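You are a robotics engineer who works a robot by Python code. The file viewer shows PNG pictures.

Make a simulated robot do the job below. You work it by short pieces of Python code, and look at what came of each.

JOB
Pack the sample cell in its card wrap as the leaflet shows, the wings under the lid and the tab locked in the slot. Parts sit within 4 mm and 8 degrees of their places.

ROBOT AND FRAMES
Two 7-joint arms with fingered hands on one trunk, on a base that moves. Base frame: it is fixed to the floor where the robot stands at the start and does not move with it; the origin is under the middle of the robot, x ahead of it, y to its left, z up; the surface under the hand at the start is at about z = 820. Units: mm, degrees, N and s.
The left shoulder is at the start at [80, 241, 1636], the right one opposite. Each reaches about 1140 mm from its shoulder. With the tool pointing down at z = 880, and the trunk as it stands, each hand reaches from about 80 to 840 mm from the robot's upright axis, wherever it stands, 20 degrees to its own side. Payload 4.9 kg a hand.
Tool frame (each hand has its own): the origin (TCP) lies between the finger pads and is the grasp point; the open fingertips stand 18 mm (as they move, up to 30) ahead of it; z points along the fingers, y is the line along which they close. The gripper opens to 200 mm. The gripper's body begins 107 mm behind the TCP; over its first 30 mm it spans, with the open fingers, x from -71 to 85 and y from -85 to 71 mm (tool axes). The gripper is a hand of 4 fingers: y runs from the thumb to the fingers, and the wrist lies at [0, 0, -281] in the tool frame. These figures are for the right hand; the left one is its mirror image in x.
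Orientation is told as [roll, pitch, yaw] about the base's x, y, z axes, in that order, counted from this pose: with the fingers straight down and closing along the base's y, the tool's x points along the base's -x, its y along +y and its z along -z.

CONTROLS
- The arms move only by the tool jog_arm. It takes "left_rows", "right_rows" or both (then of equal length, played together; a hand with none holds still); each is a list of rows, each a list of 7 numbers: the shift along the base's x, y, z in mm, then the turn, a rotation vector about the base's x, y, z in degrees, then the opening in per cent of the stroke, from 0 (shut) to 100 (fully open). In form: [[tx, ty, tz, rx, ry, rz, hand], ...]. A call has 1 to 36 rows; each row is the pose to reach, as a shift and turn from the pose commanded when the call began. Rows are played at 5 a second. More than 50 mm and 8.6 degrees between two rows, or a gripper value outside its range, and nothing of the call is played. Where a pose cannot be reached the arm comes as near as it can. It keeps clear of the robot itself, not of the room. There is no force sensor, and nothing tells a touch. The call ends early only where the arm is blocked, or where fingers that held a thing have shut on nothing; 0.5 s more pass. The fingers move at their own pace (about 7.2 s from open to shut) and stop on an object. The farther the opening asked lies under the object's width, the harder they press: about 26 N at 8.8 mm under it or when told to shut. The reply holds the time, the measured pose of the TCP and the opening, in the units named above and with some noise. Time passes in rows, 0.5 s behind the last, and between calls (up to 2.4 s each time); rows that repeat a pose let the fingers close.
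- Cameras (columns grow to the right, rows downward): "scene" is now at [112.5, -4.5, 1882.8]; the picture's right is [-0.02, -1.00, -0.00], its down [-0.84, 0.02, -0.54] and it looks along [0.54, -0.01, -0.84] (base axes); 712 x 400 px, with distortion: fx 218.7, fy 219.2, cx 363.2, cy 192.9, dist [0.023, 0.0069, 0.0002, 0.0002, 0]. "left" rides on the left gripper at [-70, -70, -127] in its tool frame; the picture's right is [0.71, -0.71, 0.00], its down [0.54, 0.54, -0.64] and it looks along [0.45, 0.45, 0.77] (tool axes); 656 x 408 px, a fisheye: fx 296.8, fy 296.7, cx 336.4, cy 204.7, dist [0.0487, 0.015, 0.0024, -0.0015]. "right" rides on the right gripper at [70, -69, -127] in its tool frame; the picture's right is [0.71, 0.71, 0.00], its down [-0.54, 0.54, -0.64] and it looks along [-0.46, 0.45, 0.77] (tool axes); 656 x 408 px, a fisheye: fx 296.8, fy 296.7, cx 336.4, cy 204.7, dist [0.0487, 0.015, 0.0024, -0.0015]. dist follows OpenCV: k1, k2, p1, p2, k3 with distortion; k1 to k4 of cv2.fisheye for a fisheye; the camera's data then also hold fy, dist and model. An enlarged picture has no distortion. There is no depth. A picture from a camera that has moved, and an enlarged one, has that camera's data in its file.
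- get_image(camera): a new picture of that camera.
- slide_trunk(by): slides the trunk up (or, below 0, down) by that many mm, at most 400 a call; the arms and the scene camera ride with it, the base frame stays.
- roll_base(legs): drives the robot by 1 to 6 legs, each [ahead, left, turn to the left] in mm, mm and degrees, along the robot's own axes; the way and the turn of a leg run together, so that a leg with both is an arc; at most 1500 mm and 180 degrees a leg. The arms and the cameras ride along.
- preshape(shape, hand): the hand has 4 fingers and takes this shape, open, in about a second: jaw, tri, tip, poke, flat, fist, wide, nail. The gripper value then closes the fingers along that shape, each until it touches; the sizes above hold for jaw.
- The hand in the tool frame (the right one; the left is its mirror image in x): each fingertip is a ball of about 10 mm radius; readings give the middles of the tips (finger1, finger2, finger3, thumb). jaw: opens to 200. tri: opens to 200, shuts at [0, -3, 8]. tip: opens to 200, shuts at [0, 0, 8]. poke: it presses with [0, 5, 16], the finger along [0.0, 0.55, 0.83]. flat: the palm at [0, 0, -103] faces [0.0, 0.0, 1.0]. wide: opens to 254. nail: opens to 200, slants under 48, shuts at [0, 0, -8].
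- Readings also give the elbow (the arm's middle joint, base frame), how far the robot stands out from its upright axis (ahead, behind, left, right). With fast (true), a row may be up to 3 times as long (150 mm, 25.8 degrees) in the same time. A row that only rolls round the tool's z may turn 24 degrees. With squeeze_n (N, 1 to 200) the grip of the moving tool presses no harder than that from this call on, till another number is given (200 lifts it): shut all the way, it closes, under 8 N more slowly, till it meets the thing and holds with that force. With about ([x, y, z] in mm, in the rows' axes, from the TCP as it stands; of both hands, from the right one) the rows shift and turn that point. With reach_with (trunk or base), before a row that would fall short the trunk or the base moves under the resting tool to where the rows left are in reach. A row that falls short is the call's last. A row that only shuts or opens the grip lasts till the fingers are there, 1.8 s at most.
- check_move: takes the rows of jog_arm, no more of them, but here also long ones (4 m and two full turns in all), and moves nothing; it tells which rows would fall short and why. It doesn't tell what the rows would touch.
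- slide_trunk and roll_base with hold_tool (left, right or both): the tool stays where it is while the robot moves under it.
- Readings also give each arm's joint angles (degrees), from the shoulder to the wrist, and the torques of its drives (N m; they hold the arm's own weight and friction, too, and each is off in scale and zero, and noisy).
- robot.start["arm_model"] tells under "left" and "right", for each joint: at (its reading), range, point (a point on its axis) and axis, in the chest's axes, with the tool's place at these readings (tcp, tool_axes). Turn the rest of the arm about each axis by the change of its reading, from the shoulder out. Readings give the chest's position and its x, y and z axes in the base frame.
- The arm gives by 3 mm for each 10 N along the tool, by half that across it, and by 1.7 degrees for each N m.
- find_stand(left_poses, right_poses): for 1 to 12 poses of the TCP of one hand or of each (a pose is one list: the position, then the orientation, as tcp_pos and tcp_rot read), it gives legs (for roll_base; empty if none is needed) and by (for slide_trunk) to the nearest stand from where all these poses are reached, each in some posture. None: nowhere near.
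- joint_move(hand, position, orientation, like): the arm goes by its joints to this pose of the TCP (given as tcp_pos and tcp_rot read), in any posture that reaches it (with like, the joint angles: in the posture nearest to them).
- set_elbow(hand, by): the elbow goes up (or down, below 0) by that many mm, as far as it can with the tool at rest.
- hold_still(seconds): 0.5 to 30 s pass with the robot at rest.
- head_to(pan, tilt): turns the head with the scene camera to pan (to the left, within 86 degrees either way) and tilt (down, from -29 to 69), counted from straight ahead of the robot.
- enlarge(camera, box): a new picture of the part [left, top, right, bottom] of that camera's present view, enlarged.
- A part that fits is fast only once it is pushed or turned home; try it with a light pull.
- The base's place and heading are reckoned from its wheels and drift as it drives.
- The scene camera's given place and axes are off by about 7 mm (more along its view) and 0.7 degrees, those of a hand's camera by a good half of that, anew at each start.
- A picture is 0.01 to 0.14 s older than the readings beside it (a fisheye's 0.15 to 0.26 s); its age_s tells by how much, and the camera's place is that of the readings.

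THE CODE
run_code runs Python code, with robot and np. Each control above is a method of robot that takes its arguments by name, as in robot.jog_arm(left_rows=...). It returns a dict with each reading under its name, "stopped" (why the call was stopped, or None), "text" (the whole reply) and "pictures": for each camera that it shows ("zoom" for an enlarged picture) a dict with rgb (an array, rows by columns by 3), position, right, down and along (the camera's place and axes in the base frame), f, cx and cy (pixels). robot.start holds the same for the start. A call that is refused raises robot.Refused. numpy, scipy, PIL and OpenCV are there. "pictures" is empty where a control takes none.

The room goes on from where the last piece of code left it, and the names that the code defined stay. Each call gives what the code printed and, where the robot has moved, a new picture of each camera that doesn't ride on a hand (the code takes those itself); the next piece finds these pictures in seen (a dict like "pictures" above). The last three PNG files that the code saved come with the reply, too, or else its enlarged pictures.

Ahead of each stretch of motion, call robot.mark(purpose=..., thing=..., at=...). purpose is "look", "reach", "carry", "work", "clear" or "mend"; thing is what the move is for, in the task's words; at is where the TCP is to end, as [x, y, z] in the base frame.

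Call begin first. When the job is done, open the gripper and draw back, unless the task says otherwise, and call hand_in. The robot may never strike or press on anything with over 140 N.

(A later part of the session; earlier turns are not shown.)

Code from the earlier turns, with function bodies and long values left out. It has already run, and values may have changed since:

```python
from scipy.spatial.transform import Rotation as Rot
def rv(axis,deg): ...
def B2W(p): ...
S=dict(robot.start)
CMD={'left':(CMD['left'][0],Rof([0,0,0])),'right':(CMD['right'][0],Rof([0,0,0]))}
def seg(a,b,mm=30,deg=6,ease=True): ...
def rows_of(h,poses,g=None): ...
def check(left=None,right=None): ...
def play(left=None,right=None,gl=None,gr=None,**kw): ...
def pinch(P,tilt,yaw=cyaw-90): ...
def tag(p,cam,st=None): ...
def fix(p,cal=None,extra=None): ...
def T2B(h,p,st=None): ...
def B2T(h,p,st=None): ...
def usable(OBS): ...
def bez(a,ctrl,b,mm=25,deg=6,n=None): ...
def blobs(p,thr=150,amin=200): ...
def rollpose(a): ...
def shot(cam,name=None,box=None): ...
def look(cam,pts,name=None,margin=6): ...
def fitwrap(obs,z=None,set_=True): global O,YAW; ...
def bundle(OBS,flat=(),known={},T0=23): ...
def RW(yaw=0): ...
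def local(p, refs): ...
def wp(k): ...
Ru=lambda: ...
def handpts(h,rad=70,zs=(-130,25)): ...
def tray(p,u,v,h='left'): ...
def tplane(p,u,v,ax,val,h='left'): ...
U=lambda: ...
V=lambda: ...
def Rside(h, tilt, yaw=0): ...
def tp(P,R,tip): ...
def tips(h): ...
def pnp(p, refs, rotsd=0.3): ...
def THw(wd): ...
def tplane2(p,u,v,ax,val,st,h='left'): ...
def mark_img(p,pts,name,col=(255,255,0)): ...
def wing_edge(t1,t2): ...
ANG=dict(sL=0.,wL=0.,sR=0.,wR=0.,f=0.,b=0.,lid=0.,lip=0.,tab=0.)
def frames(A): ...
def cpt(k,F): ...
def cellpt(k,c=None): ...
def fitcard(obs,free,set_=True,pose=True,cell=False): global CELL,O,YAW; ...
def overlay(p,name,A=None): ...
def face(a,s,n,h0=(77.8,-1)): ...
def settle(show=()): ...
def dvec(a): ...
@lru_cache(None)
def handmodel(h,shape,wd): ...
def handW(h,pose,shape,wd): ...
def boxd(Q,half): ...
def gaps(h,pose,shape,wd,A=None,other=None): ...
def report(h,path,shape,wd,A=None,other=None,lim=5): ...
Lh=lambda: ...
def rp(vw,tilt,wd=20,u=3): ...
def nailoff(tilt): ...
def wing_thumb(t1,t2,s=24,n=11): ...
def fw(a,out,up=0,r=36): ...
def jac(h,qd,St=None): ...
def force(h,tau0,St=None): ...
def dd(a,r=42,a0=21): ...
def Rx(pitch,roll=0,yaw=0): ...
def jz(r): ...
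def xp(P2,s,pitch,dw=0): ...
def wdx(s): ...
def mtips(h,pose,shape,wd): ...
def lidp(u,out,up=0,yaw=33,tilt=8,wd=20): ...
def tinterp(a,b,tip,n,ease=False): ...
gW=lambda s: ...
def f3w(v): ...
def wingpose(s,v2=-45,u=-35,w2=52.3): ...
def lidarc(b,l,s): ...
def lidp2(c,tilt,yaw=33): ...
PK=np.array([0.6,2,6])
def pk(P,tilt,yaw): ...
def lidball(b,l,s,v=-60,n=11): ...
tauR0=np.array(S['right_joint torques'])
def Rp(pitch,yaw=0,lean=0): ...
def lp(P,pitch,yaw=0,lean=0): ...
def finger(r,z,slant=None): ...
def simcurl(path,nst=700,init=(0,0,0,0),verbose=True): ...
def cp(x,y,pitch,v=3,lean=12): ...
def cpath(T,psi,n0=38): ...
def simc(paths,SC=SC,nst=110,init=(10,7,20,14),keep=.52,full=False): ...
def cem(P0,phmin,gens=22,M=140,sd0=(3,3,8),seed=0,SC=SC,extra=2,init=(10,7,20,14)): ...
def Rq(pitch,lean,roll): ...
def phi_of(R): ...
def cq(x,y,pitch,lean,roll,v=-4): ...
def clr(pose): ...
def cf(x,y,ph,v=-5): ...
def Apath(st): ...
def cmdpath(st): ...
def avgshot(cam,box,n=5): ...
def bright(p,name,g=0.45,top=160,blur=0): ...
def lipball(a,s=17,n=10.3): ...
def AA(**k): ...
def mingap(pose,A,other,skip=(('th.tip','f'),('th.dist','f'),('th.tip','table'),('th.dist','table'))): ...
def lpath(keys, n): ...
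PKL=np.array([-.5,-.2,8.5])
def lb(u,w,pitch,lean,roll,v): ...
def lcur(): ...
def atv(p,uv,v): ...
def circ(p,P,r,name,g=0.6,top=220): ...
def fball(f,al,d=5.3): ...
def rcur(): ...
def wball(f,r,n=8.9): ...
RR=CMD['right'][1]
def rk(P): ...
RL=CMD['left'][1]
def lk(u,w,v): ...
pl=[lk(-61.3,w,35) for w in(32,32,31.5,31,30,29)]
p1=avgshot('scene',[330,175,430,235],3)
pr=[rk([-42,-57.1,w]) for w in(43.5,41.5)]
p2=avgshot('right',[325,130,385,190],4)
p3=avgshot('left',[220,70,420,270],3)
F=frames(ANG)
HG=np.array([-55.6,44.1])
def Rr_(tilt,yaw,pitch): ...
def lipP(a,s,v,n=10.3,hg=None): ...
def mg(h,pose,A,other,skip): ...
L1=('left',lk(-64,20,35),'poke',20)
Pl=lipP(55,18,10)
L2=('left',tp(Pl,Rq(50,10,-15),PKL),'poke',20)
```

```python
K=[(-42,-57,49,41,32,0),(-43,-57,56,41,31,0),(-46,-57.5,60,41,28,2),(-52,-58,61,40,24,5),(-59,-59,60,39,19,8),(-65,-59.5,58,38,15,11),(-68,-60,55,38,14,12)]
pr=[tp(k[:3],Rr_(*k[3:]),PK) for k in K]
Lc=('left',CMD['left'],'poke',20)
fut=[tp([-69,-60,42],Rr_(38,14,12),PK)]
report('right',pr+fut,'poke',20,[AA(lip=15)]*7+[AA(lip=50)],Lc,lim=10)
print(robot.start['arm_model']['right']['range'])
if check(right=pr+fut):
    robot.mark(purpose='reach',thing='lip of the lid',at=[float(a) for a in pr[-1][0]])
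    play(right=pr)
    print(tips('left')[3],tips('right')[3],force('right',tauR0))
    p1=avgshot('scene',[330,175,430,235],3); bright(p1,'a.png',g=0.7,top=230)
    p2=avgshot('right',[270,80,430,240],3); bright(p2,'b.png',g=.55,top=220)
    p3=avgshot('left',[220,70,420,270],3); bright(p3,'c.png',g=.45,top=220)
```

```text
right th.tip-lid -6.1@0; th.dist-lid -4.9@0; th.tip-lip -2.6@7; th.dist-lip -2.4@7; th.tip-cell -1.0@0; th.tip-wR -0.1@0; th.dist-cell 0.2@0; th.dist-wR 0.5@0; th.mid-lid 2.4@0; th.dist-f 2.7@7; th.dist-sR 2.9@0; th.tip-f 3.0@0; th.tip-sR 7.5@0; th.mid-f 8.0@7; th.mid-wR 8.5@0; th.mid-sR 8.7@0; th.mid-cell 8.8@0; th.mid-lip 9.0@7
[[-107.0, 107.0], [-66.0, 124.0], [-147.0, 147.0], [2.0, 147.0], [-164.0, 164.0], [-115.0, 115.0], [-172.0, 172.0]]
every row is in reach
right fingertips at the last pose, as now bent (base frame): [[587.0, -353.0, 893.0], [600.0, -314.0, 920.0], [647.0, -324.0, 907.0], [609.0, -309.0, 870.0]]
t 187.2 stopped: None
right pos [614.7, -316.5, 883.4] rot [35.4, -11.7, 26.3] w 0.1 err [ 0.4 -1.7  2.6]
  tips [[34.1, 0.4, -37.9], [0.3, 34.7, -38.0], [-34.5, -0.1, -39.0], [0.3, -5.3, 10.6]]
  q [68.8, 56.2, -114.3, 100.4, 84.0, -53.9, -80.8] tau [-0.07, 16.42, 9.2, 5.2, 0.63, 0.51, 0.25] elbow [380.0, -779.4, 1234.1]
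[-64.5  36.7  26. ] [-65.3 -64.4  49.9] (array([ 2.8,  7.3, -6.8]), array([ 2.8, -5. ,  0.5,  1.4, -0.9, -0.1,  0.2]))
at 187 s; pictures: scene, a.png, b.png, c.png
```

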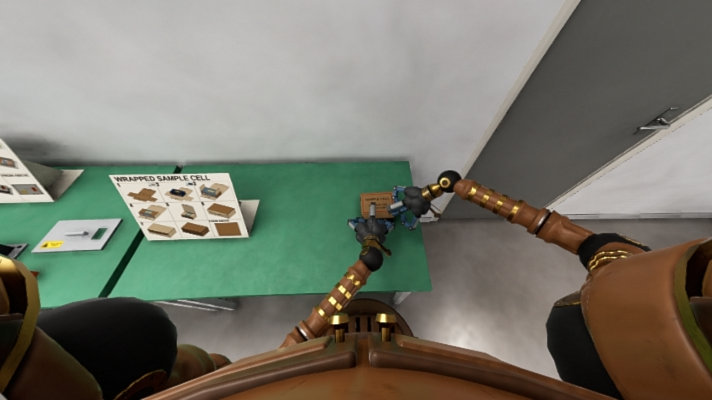

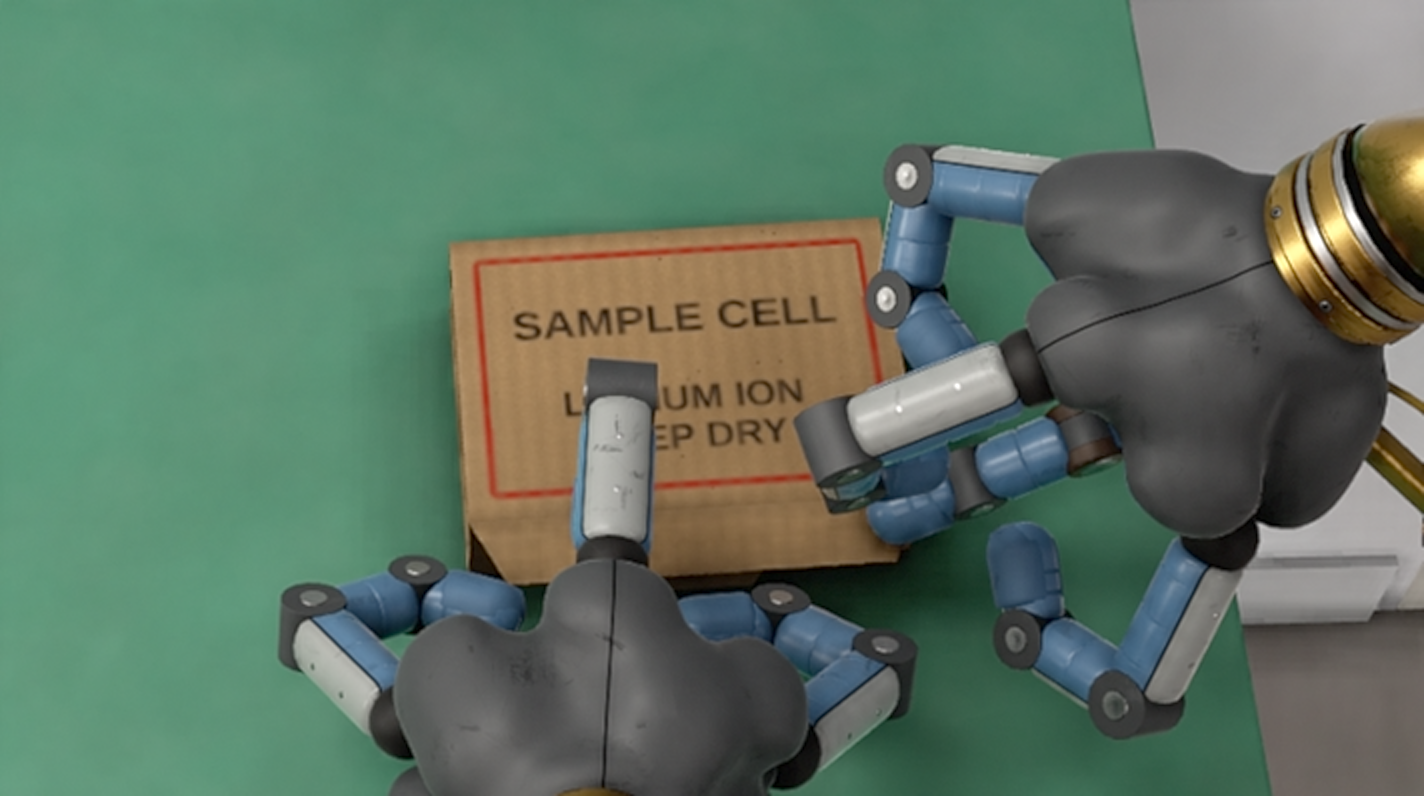

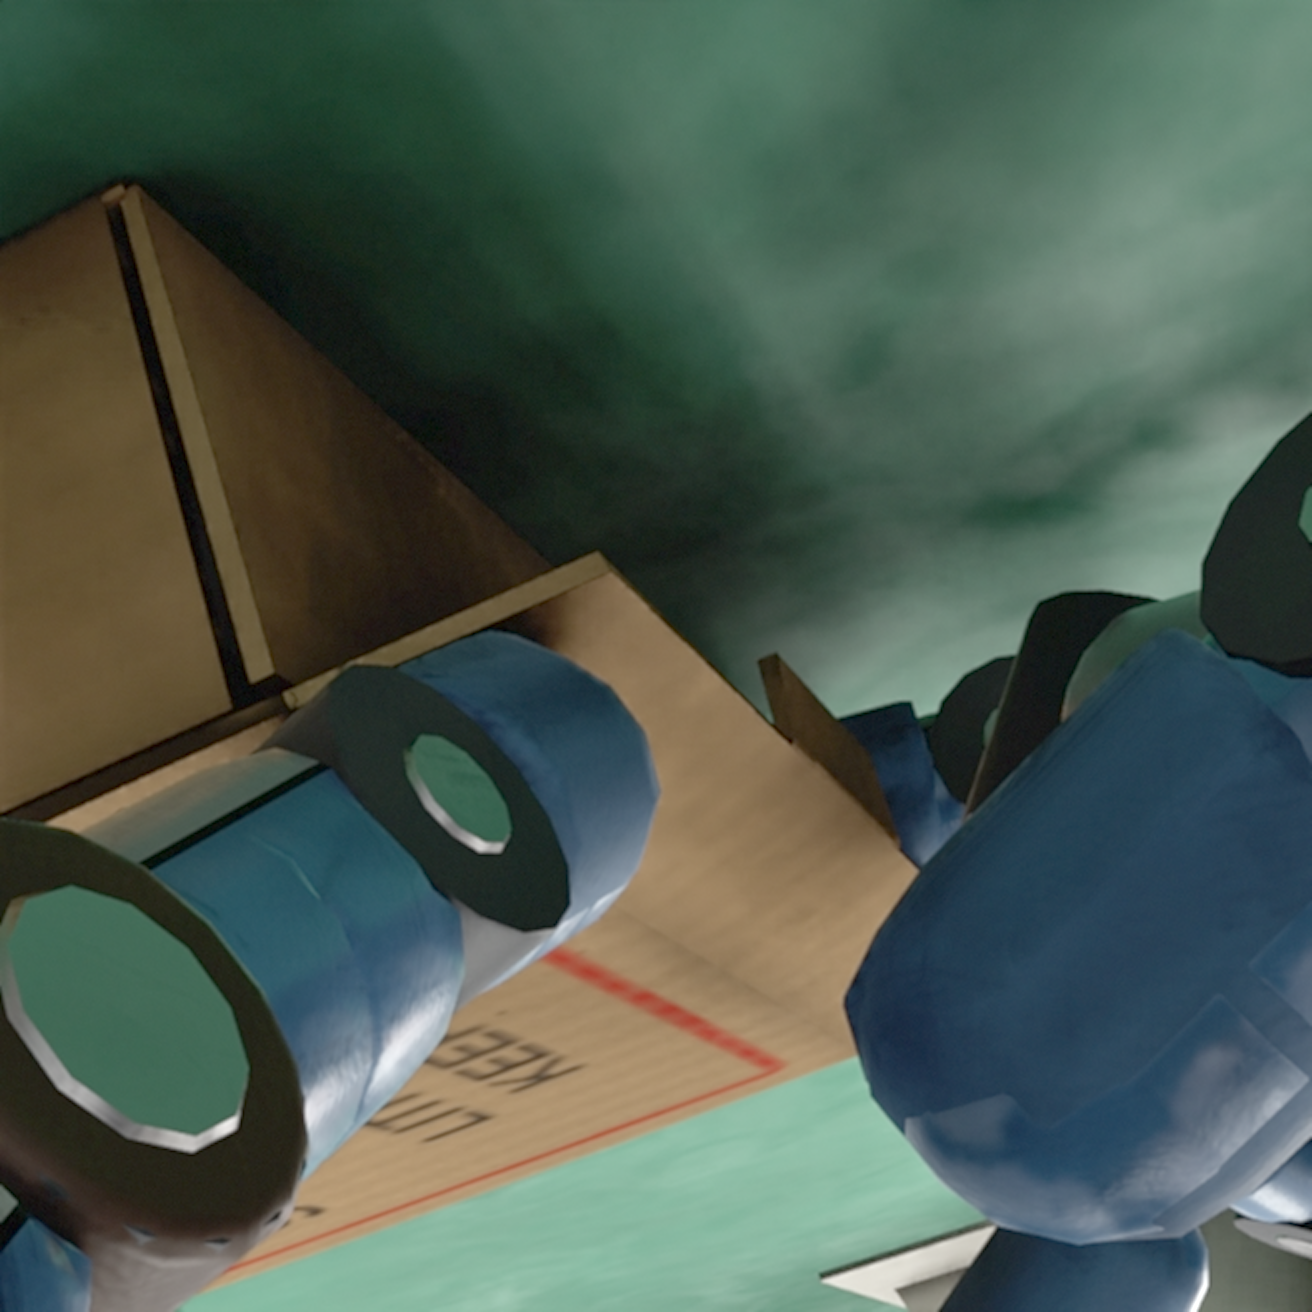

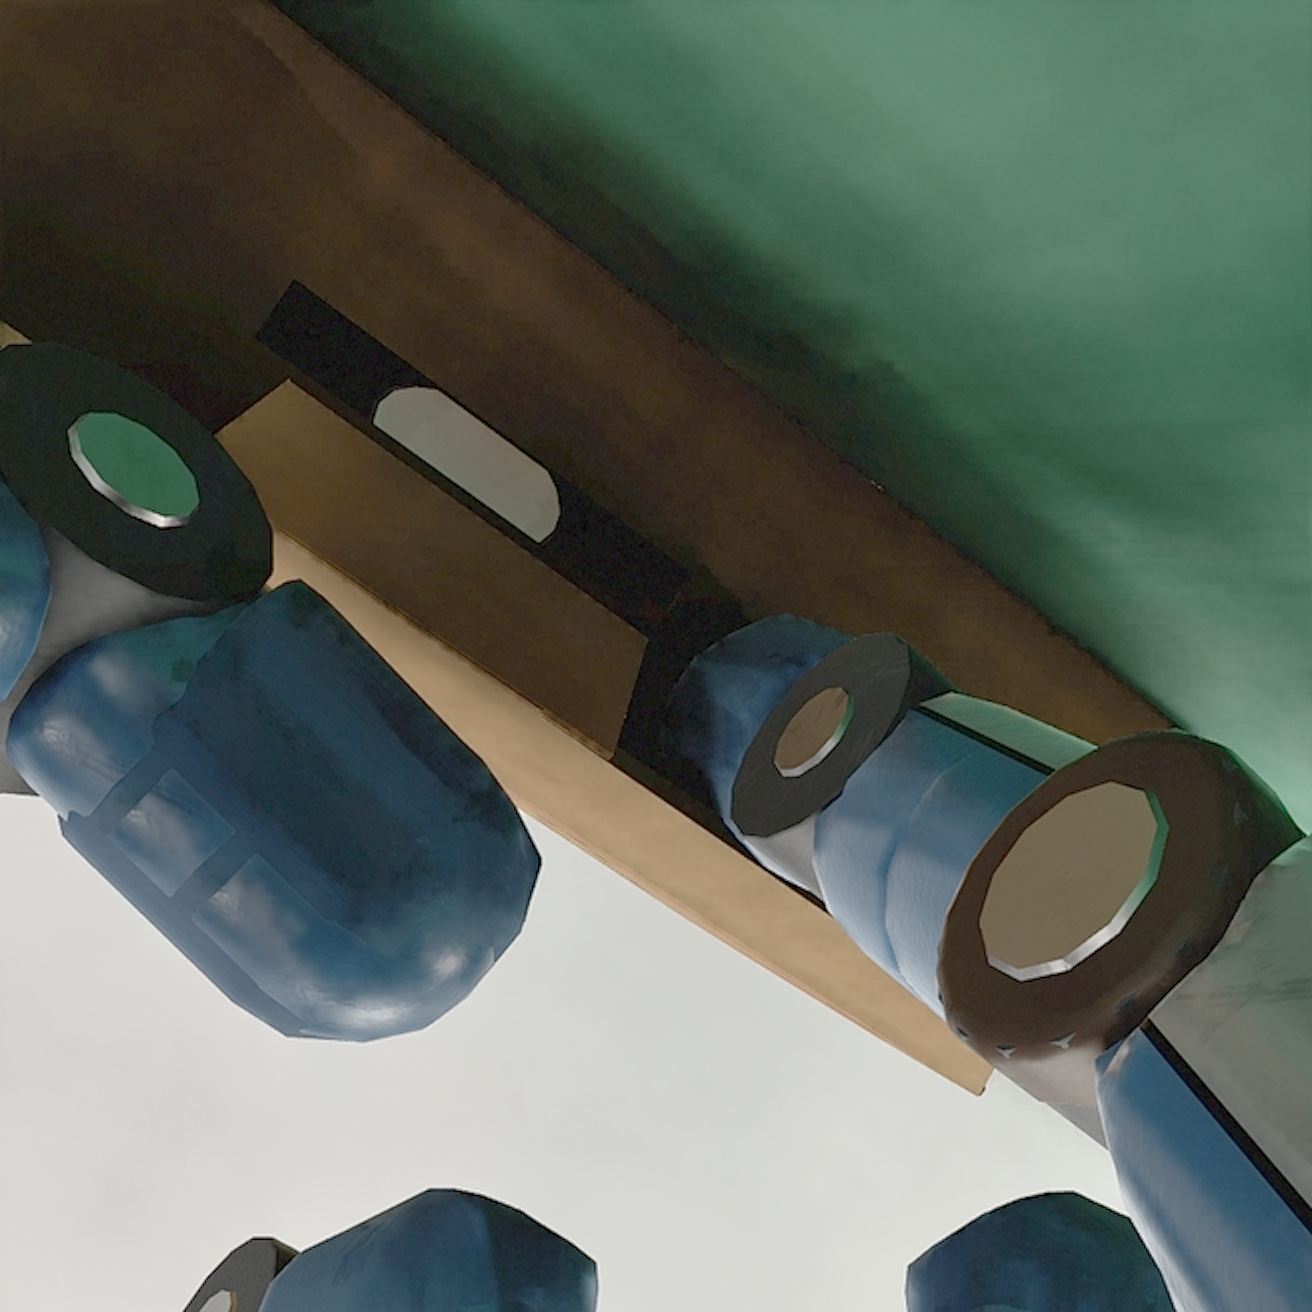

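```python
obs=[('lidL-',p1,(470,516)),('lipR-',p1,(897,561)),('lipL-',p1,(510,584)),('backL-',p1,(450,243)),('backR-',p1,(879,218)),('tabR-',p1,(752,586)),
('lidR.',p2,(289,700)),('lipR.',p2,(602,560)),('fR.',p2,(262,678)),('bFR.',p2,(126,193)),('tabR.',p2,(768,657)),('tabR0-',p2,(790,741)),('tabL-',p2,(873,757)),('tabL0-',p2,(896,838)),
('lidL-',p3,(981,1094)),('slot1-',p3,(256,336)),('slot2-',p3,(294,280)),('tabR-',p3,(289,379)),('tabL-',p3,(648,637)),('tabL0-',p3,(613,760))]
fitcard(obs,['f','b','lid','lip','tab'],set_=True)
F=frames(ANG)
for k in('fL.','lidL.','lipL.','tabL.','slot3-','slot4-'): print(k,cpt(k,F))
r=robot.get_image(camera='right'); print([k for k in r.keys()])
p2=avgshot('right',[270,80,430,240],3); bright(p2,'b.png',g=.55,top=220)
```

```text
pose d [0.6 0.5 0.2] cell [ 3.6  0.2 -0.3] {'f': (88.3, 0.6), 'b': (87.0, 0.5), 'lid': (93.3, 0.5), 'lip': (15.5, 0.8), 'tab': (73.4, 1.9)} cam shifts {('scene', 187.2): array([ 0.2, -0.6, -0.1]), ('right', 187.2): array([ 0.6,  4.1, -2.4]), ('left', 187.2): array([-1.7,  0.1, -2.1])} worst tabL0- 3.1
fL. [-54.4  77.1  41.6]
lidL. [-55.7  77.5  43.5]
lipL. [-77.7  65.6  37.3]
tabL. [-77.8  17.2  28.1]
slot3- [-54.8  21.7  18. ]
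slot4- [-54.9  21.7  24. ]
['stopped', 'text', 'taken', 'pictures']
at 187 s; pictures: b.png
```

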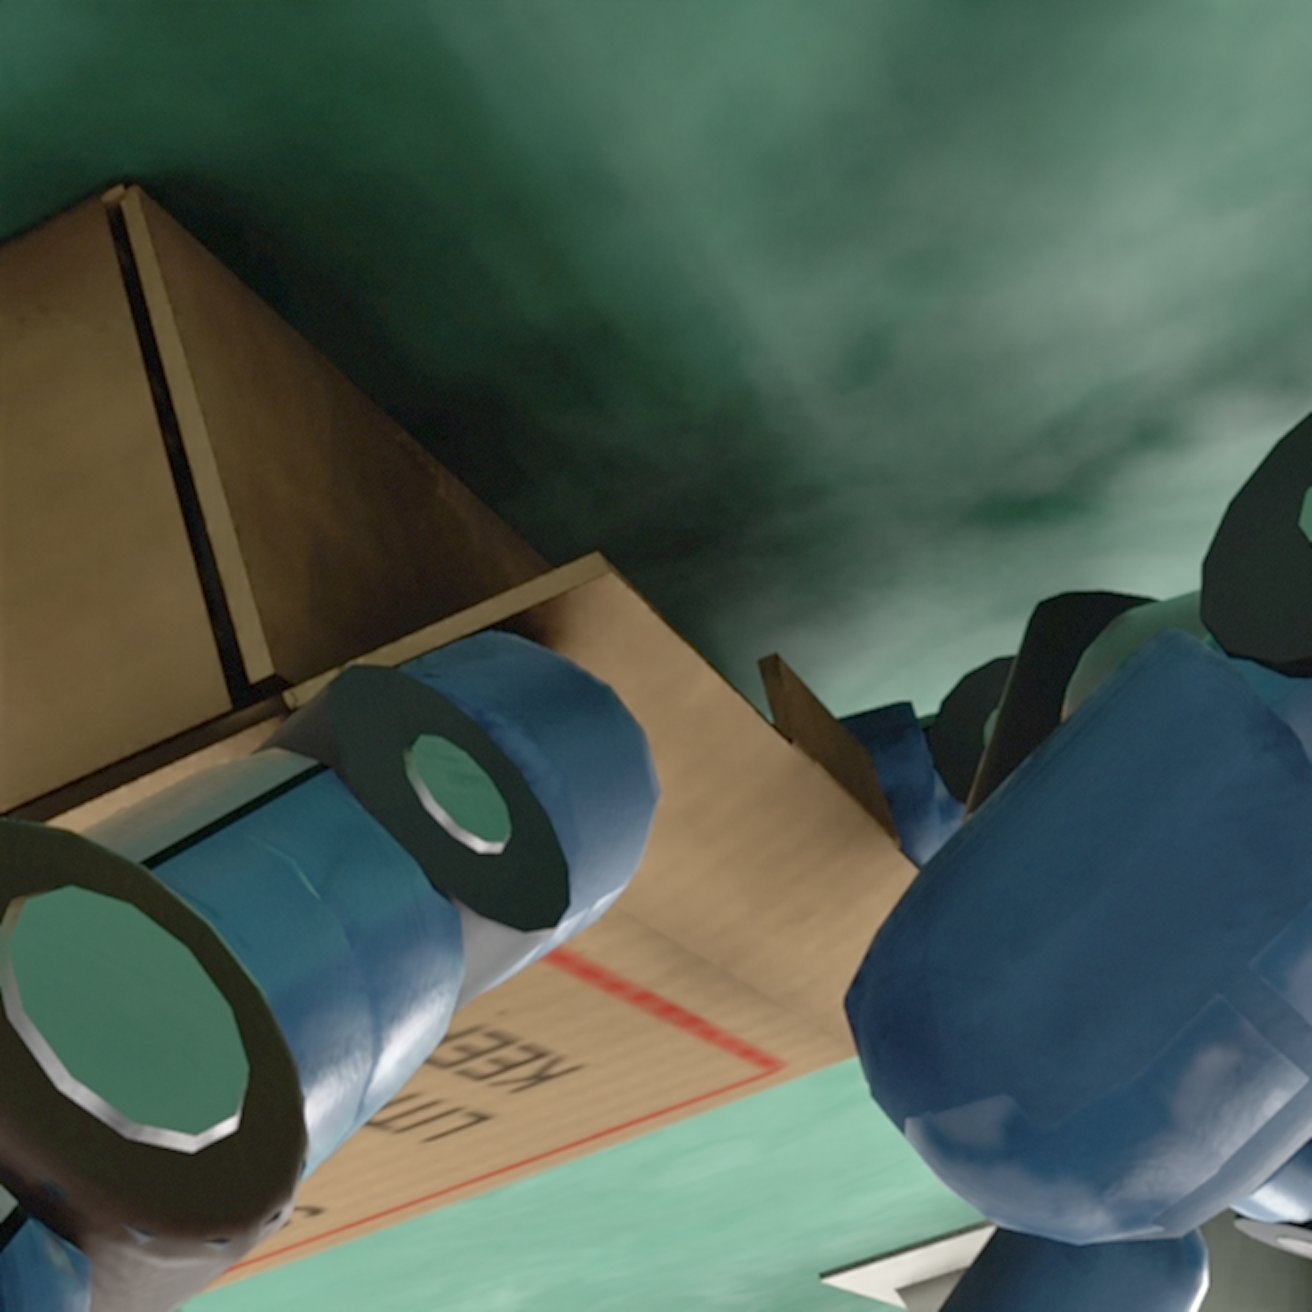

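```python
RR=CMD['right'][1]; print(rcur(),lcur())
pr=[rk(P) for P in([-69,-59.5,53],[-69.5,-59,50],[-70,-58.5,47],[-70,-58,44.5],[-70,-58,43])]
u,w,v=lcur()
pl=[lk(u-du,w_,v) for du,w_ in((0,27),(0,25),(.3,23),(.6,21),(.8,20))]
report('right',pr,'poke',20,AA(lip=50),[('left',p,'poke',20) for p in pl],lim=1)
robot.mark(purpose='work',thing='lip of the lid',at=[float(a) for a in pr[-1][0]])
play(left=pl,right=pr)
print(tips('left')[3],tips('right')[3])
def pics3():
    global p1,p2,p3
    p1=avgshot('scene',[330,175,430,235],3); bright(p1,'a.png',g=0.7,top=230)
    p2=avgshot('right',[270,80,430,240],3); bright(p2,'b.png',g=.5,top=220)
    p3=avgshot('left',[220,70,420,270],3); bright(p3,'c.png',g=.45,top=220)
pics3()
```

```text
[-68.8 -60.2  55. ] (np.float64(-61.76717197576738), np.float64(29.000000000000043), np.float64(34.75606263493505))
right th.tip-lip -0.7@4; th.dist-lip -0.5@4
t 188.7 stopped: None
left pos [589.8, -215.7, 847.3] rot [55.2, 2.6, -85.5] w 0.1 err [ 0.1  0.9 -0.4]
  tips [[-35.0, -0.5, -39.2], [0.0, 33.8, -37.8], [34.4, 0.1, -38.8], [0.0, 0.9, 6.7]]
  q [-19.9, -13.7, -22.6, 102.3, -47.4, -49.6, 51.8] tau [2.47, 5.76, 2.56, 13.75, -1.61, 1.71, -0.49] elbow [10.5, -15.8, 1054.2]
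right pos [611.8, -314.8, 870.8] rot [35.4, -11.7, 26.3] w 0.1 err [-0.9 -1.9  2. ]
  tips [[34.1, 0.4, -37.9], [0.3, 34.7, -38.0], [-34.5, -0.1, -39.0], [-0.3, 2.8, 5.7]]
  q [68.7, 55.2, -114.8, 99.1, 83.6, -53.4, -81.8] tau [0.45, 16.12, 7.68, 4.24, 0.34, 0.63, 0.13] elbow [376.6, -775.3, 1226.7]
[-64.6  36.2  22.2] [-70.6 -59.   45.9]
at 189 s; pictures: scene, a.png, b.png, c.png
```

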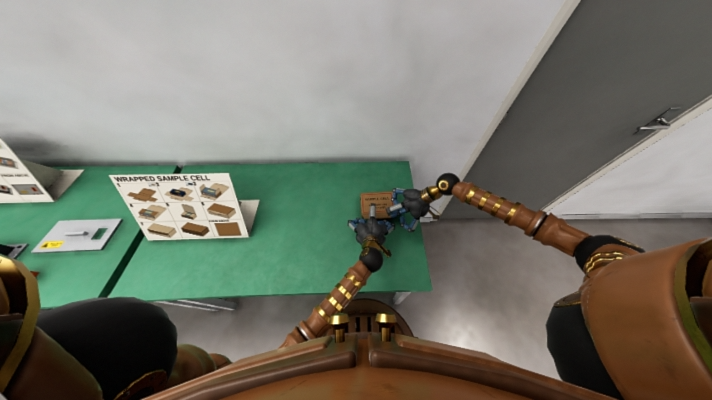

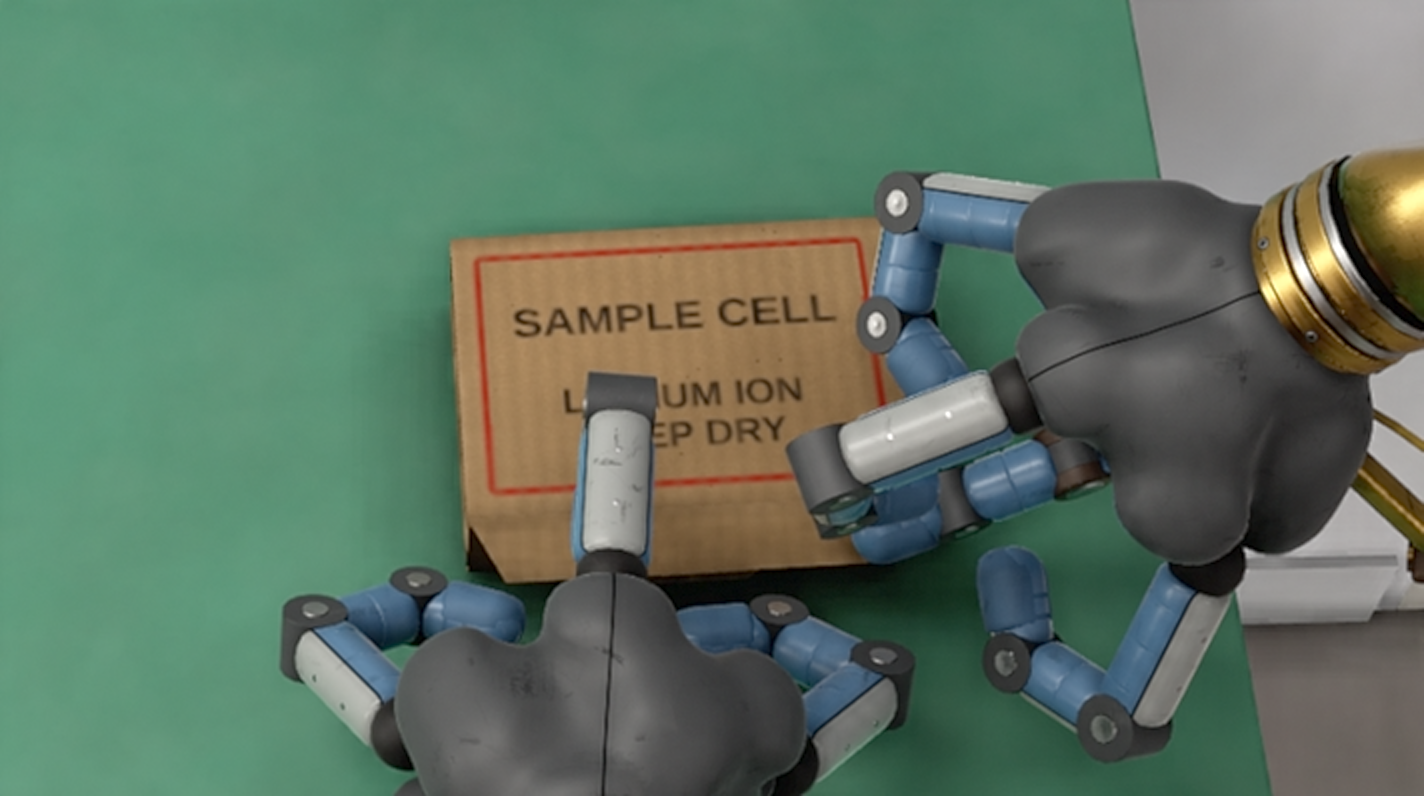

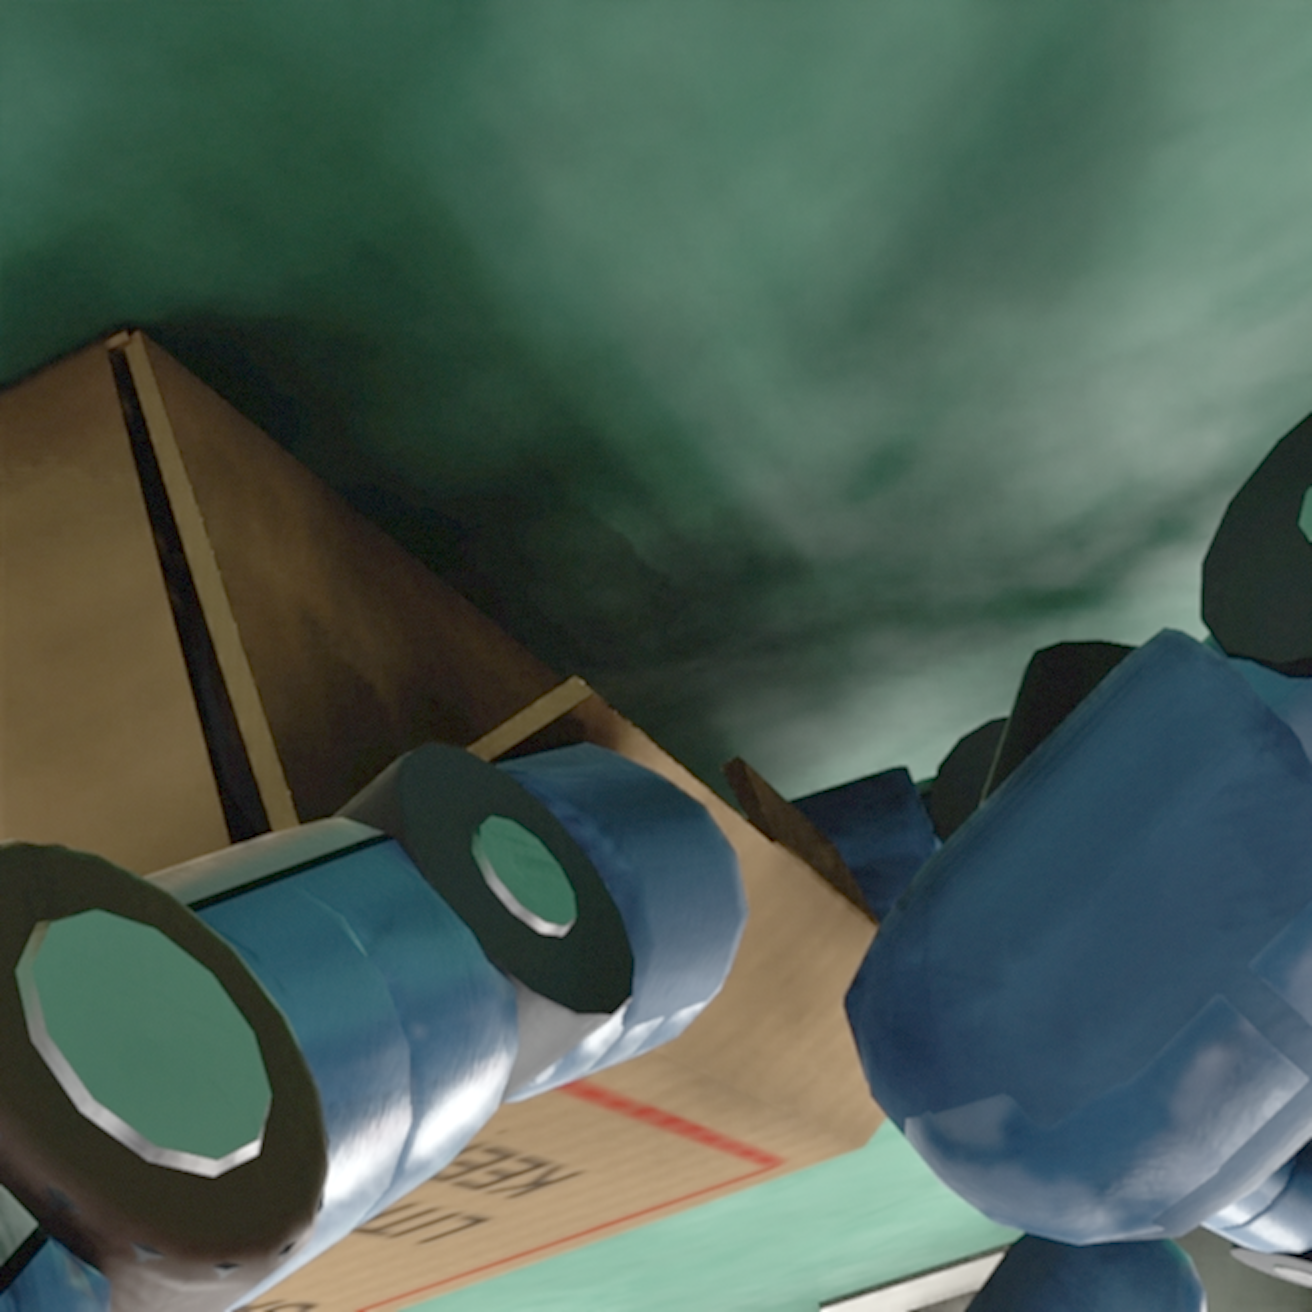

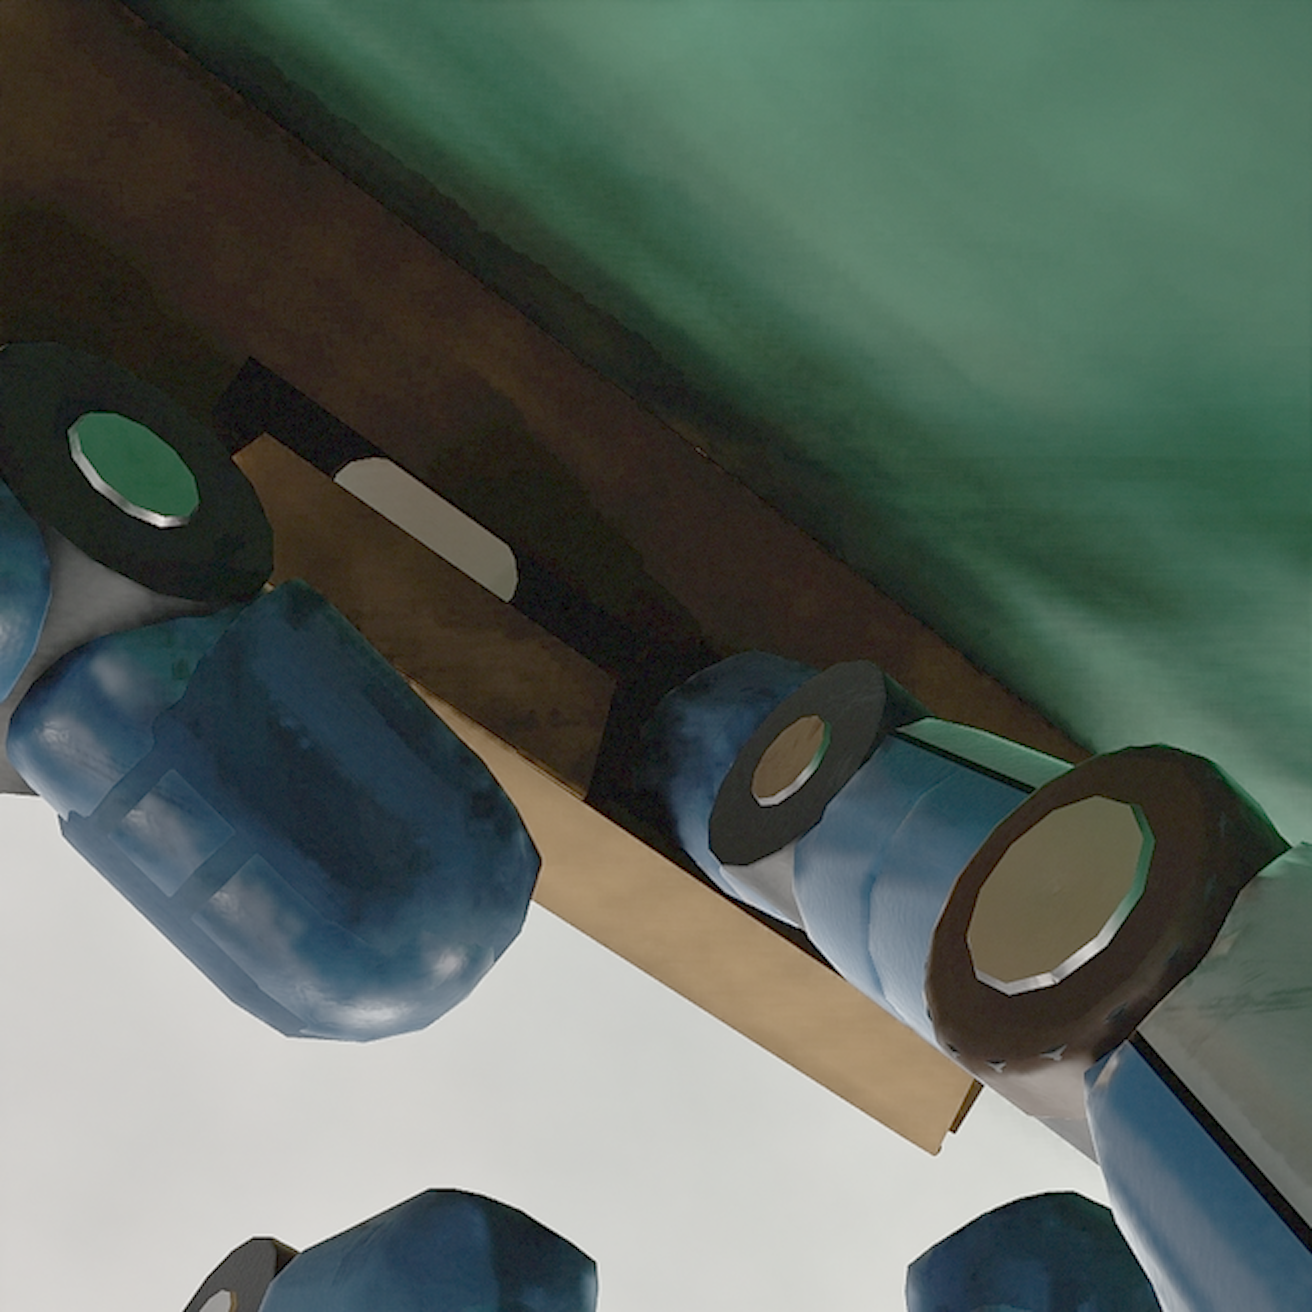

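```python
def Rl_(pitch,lean,roll,yaw): return rv([0,0,1],yaw)@Rq(pitch,lean,roll)
def l5(u,w,v,pitch,roll,yaw): return tp([u-1.5,v,w+.7],Rl_(pitch,10,roll,yaw),PKL)
Rend=('right',rk([-68,-58,39]),'poke',20); Rtop=('right',rk([-50,-58,56]),'poke',20)
print('cam',B2W(p2['position']),B2W(p3['position']))
for v in(10,20):
  for pitch,roll in((50,-15),(50,-30),(42,-30),(42,-45)):
    for yaw in(0,-10,-20):
        P=lipP(55,17,v); P9=lipP(90,15,v)
        print(v,pitch,roll,yaw,mg('left',l5(P[0],P[2],v,pitch,roll,yaw),AA(lip=55),Rend,('th.tip','th.dist')),'||',mg('left',l5(P9[0],P9[2],v,pitch,roll,yaw),AA(lip=90),Rtop,('th.tip','th.dist')))
```

```text
cam [-119.  -210.8   99. ] [-223.7  -14.2   37.4]
10 50 -15 0 hand 12 f1.mid | box 30.1 th.mid-lip || hand 12 f1.mid | box 22.1 f3.dist-lip
10 50 -15 -10 hand 18 f2.prox | box 22.6 f3.dist-lip || hand 15 f2.prox | box 12.4 f3.dist-lip
10 50 -15 -20 hand 18 f2.prox | box 14.1 f3.dist-lid || hand 14 f2.mid | box 3.7 f3.dist-lid
10 50 -30 0 hand -4 f2.prox | box 29.5 th.mid-lip || hand -7 f2.prox | box 21.5 f3.dist-lid
10 50 -30 -10 hand -4 f2.prox | box 25.4 f3.dist-lip || hand -7 f2.mid | box 15.5 f3.dist-lid
10 50 -30 -20 hand -4 f2.mid | box 21.1 f3.dist-lid || hand -5 f2.mid | box 12.8 f3.dist-lid
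10 42 -30 0 hand 2 f2.prox | box 28.2 f3.dist-lip || hand -4 f2.prox | box 18.1 f3.dist-lid
10 42 -30 -10 hand 2 f2.prox | box 23.2 f3.dist-lid || hand -5 f2.prox | box 14.2 f3.dist-lid
10 42 -30 -20 hand 0 f2.prox | box 20.8 f3.dist-lid || hand -7 f2.mid | box 13.7 f3.dist-lid
10 42 -45 0 hand -15 f2.prox | box 29.4 th.mid-lip || hand -24 f2.prox | box 24.0 f3.dist-lid
10 42 -45 -10 hand -18 f2.prox | box 27.1 th.mid-lip || hand -20 f2.mid | box 22.6 f3.dist-lid
10 42 -45 -20 hand -21 f2.prox | box 24.3 th.mid-lip || hand -15 f2.mid | box 20.1 th.mid-lip
20 50 -15 0 hand 20 f1.mid | box 30.1 th.mid-lip || hand 20 f1.mid | box 23.1 f3.dist-lid
20 50 -15 -10 hand 27 f2.prox | box 23.7 f3.dist-lid || hand 25 f2.prox | box 13.8 f3.dist-lid
20 50 -15 -20 hand 27 f2.mid | box 15.5 f3.dist-lid || hand 24 f2.mid | box 5.9 f3.dist-lid
20 50 -30 0 hand 4 f2.prox | box 29.5 th.mid-lip || hand 3 f2.prox | box 21.5 f3.dist-lid
20 50 -30 -10 hand 5 f2.prox | box 25.5 f3.dist-lid || hand 3 f2.mid | box 15.6 f3.dist-lid
20 50 -30 -20 hand 4 f2.mid | box 21.1 f3.dist-lid || hand 4 f2.mid | box 12.8 f3.dist-lid
20 42 -30 0 hand 11 f2.prox | box 28.3 f3.dist-lid || hand 6 f2.prox | box 18.1 f3.dist-lid
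20 42 -30 -10 hand 9 f2.prox | box 23.2 f3.dist-lid || hand 4 f2.prox | box 14.2 f3.dist-lid
20 42 -30 -20 hand 7 f2.prox | box 20.8 f3.dist-lid || hand 2 f2.mid | box 13.7 f3.dist-lid
20 42 -45 0 hand -10 f2.prox | box 29.4 th.mid-lip || hand -14 f2.prox | box 24.0 f3.dist-lid
20 42 -45 -10 hand -12 f2.prox | box 27.1 th.mid-lip || hand -16 f2.mid | box 22.6 f3.dist-lid
20 42 -45 -20 hand -14 f2.prox | box 24.3 th.mid-lip || hand -11 f2.mid | box 20.1 th.mid-lip
at 189 s; pictures: none, as the robot has not moved
```

```python
from scipy.interpolate import PchipInterpolator
def kpath(keys,n,fn):
    K=np.array([k[1:] for k in keys],float); T=np.array([k[0] for k in keys],float); f=PchipInterpolator(T,K); return [fn(*f(t)) for t in np.linspace(T[0],T[-1],n+1)[1:]]
u,w,v=lcur()
pl=kpath([(0,u,w,v,55,-15,.5),(1,u-.3,17.5,v,55,-15,.5),(2,u-1.5,15.5,v,55,-15,.5),(3,-68,14.5,v,55,-15,0),(4,-77,14.5,v,54.5,-14.5,-1),(5.5,-89,21,31,54,-14,-2),(7,-88,34,23,53.5,-13,-4),(9,-80,39,18,53,-12,-5)],9,l5)
pr=[rk(P) for P in([-69.7,-58,41.5],[-69,-58,39.7],[-68.2,-58,38.3],[-67.5,-58,37.5])]
report('left',pl,'poke',20,[AA(lip=a,f=86) for a in(32,38,44,50,50,50,50,50,50)],('right',pr[-1],'poke',20),lim=8)
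robot.mark(purpose='work',thing='lip of the lid',at=[float(a) for a in pr[-1][0]])
play(left=pl,right=pr)
print(tips('left')[3],tips('right')[3]); tauL0=np.array(S['left_joint torques'])
pics3()
```

```text
left th.tip-lip -1.5@2; th.dist-lip -1.4@1; th.tip-f -0.7@0; th.dist-f 5.2@0; th.tip-tab 6.3@2; th.dist-tab 6.7@0; th.tip-cell 7.3@0
t 191.0 stopped: None
left pos [575.8, -235.1, 866.7] rot [53.2, -0.2, -89.8] w 0.1 err [-0.6  0.9 -0.2]
  tips [[-35.0, -0.5, -39.2], [0.0, 33.8, -37.8], [34.4, 0.1, -38.8], [-0.1, -0.1, 7.9]]
  q [-21.1, -15.3, -21.5, 107.3, -39.5, -49.5, 44.3] tau [1.7, 3.63, 2.67, 14.37, -0.81, 1.5, -0.55] elbow [2.8, -12.8, 1054.3]
right pos [612.7, -312.8, 864.7] rot [35.4, -11.5, 26.4] w 0.1 err [-2.4 -0.4  1.4]
  tips [[34.1, 0.4, -37.9], [0.3, 34.7, -38.0], [-34.5, -0.1, -39.0], [-0.7, -0.9, 9.1]]
  q [67.9, 55.2, -115.1, 98.0, 84.3, -52.8, -82.4] tau [1.31, 18.39, 12.7, 3.55, 0.17, 1.39, 0.1] elbow [382.3, -774.4, 1226.2]
[-82.3  19.5  39.9] [-67.8 -57.9  35.1]
at 191 s; pictures: scene, a.png, b.png, c.png
```

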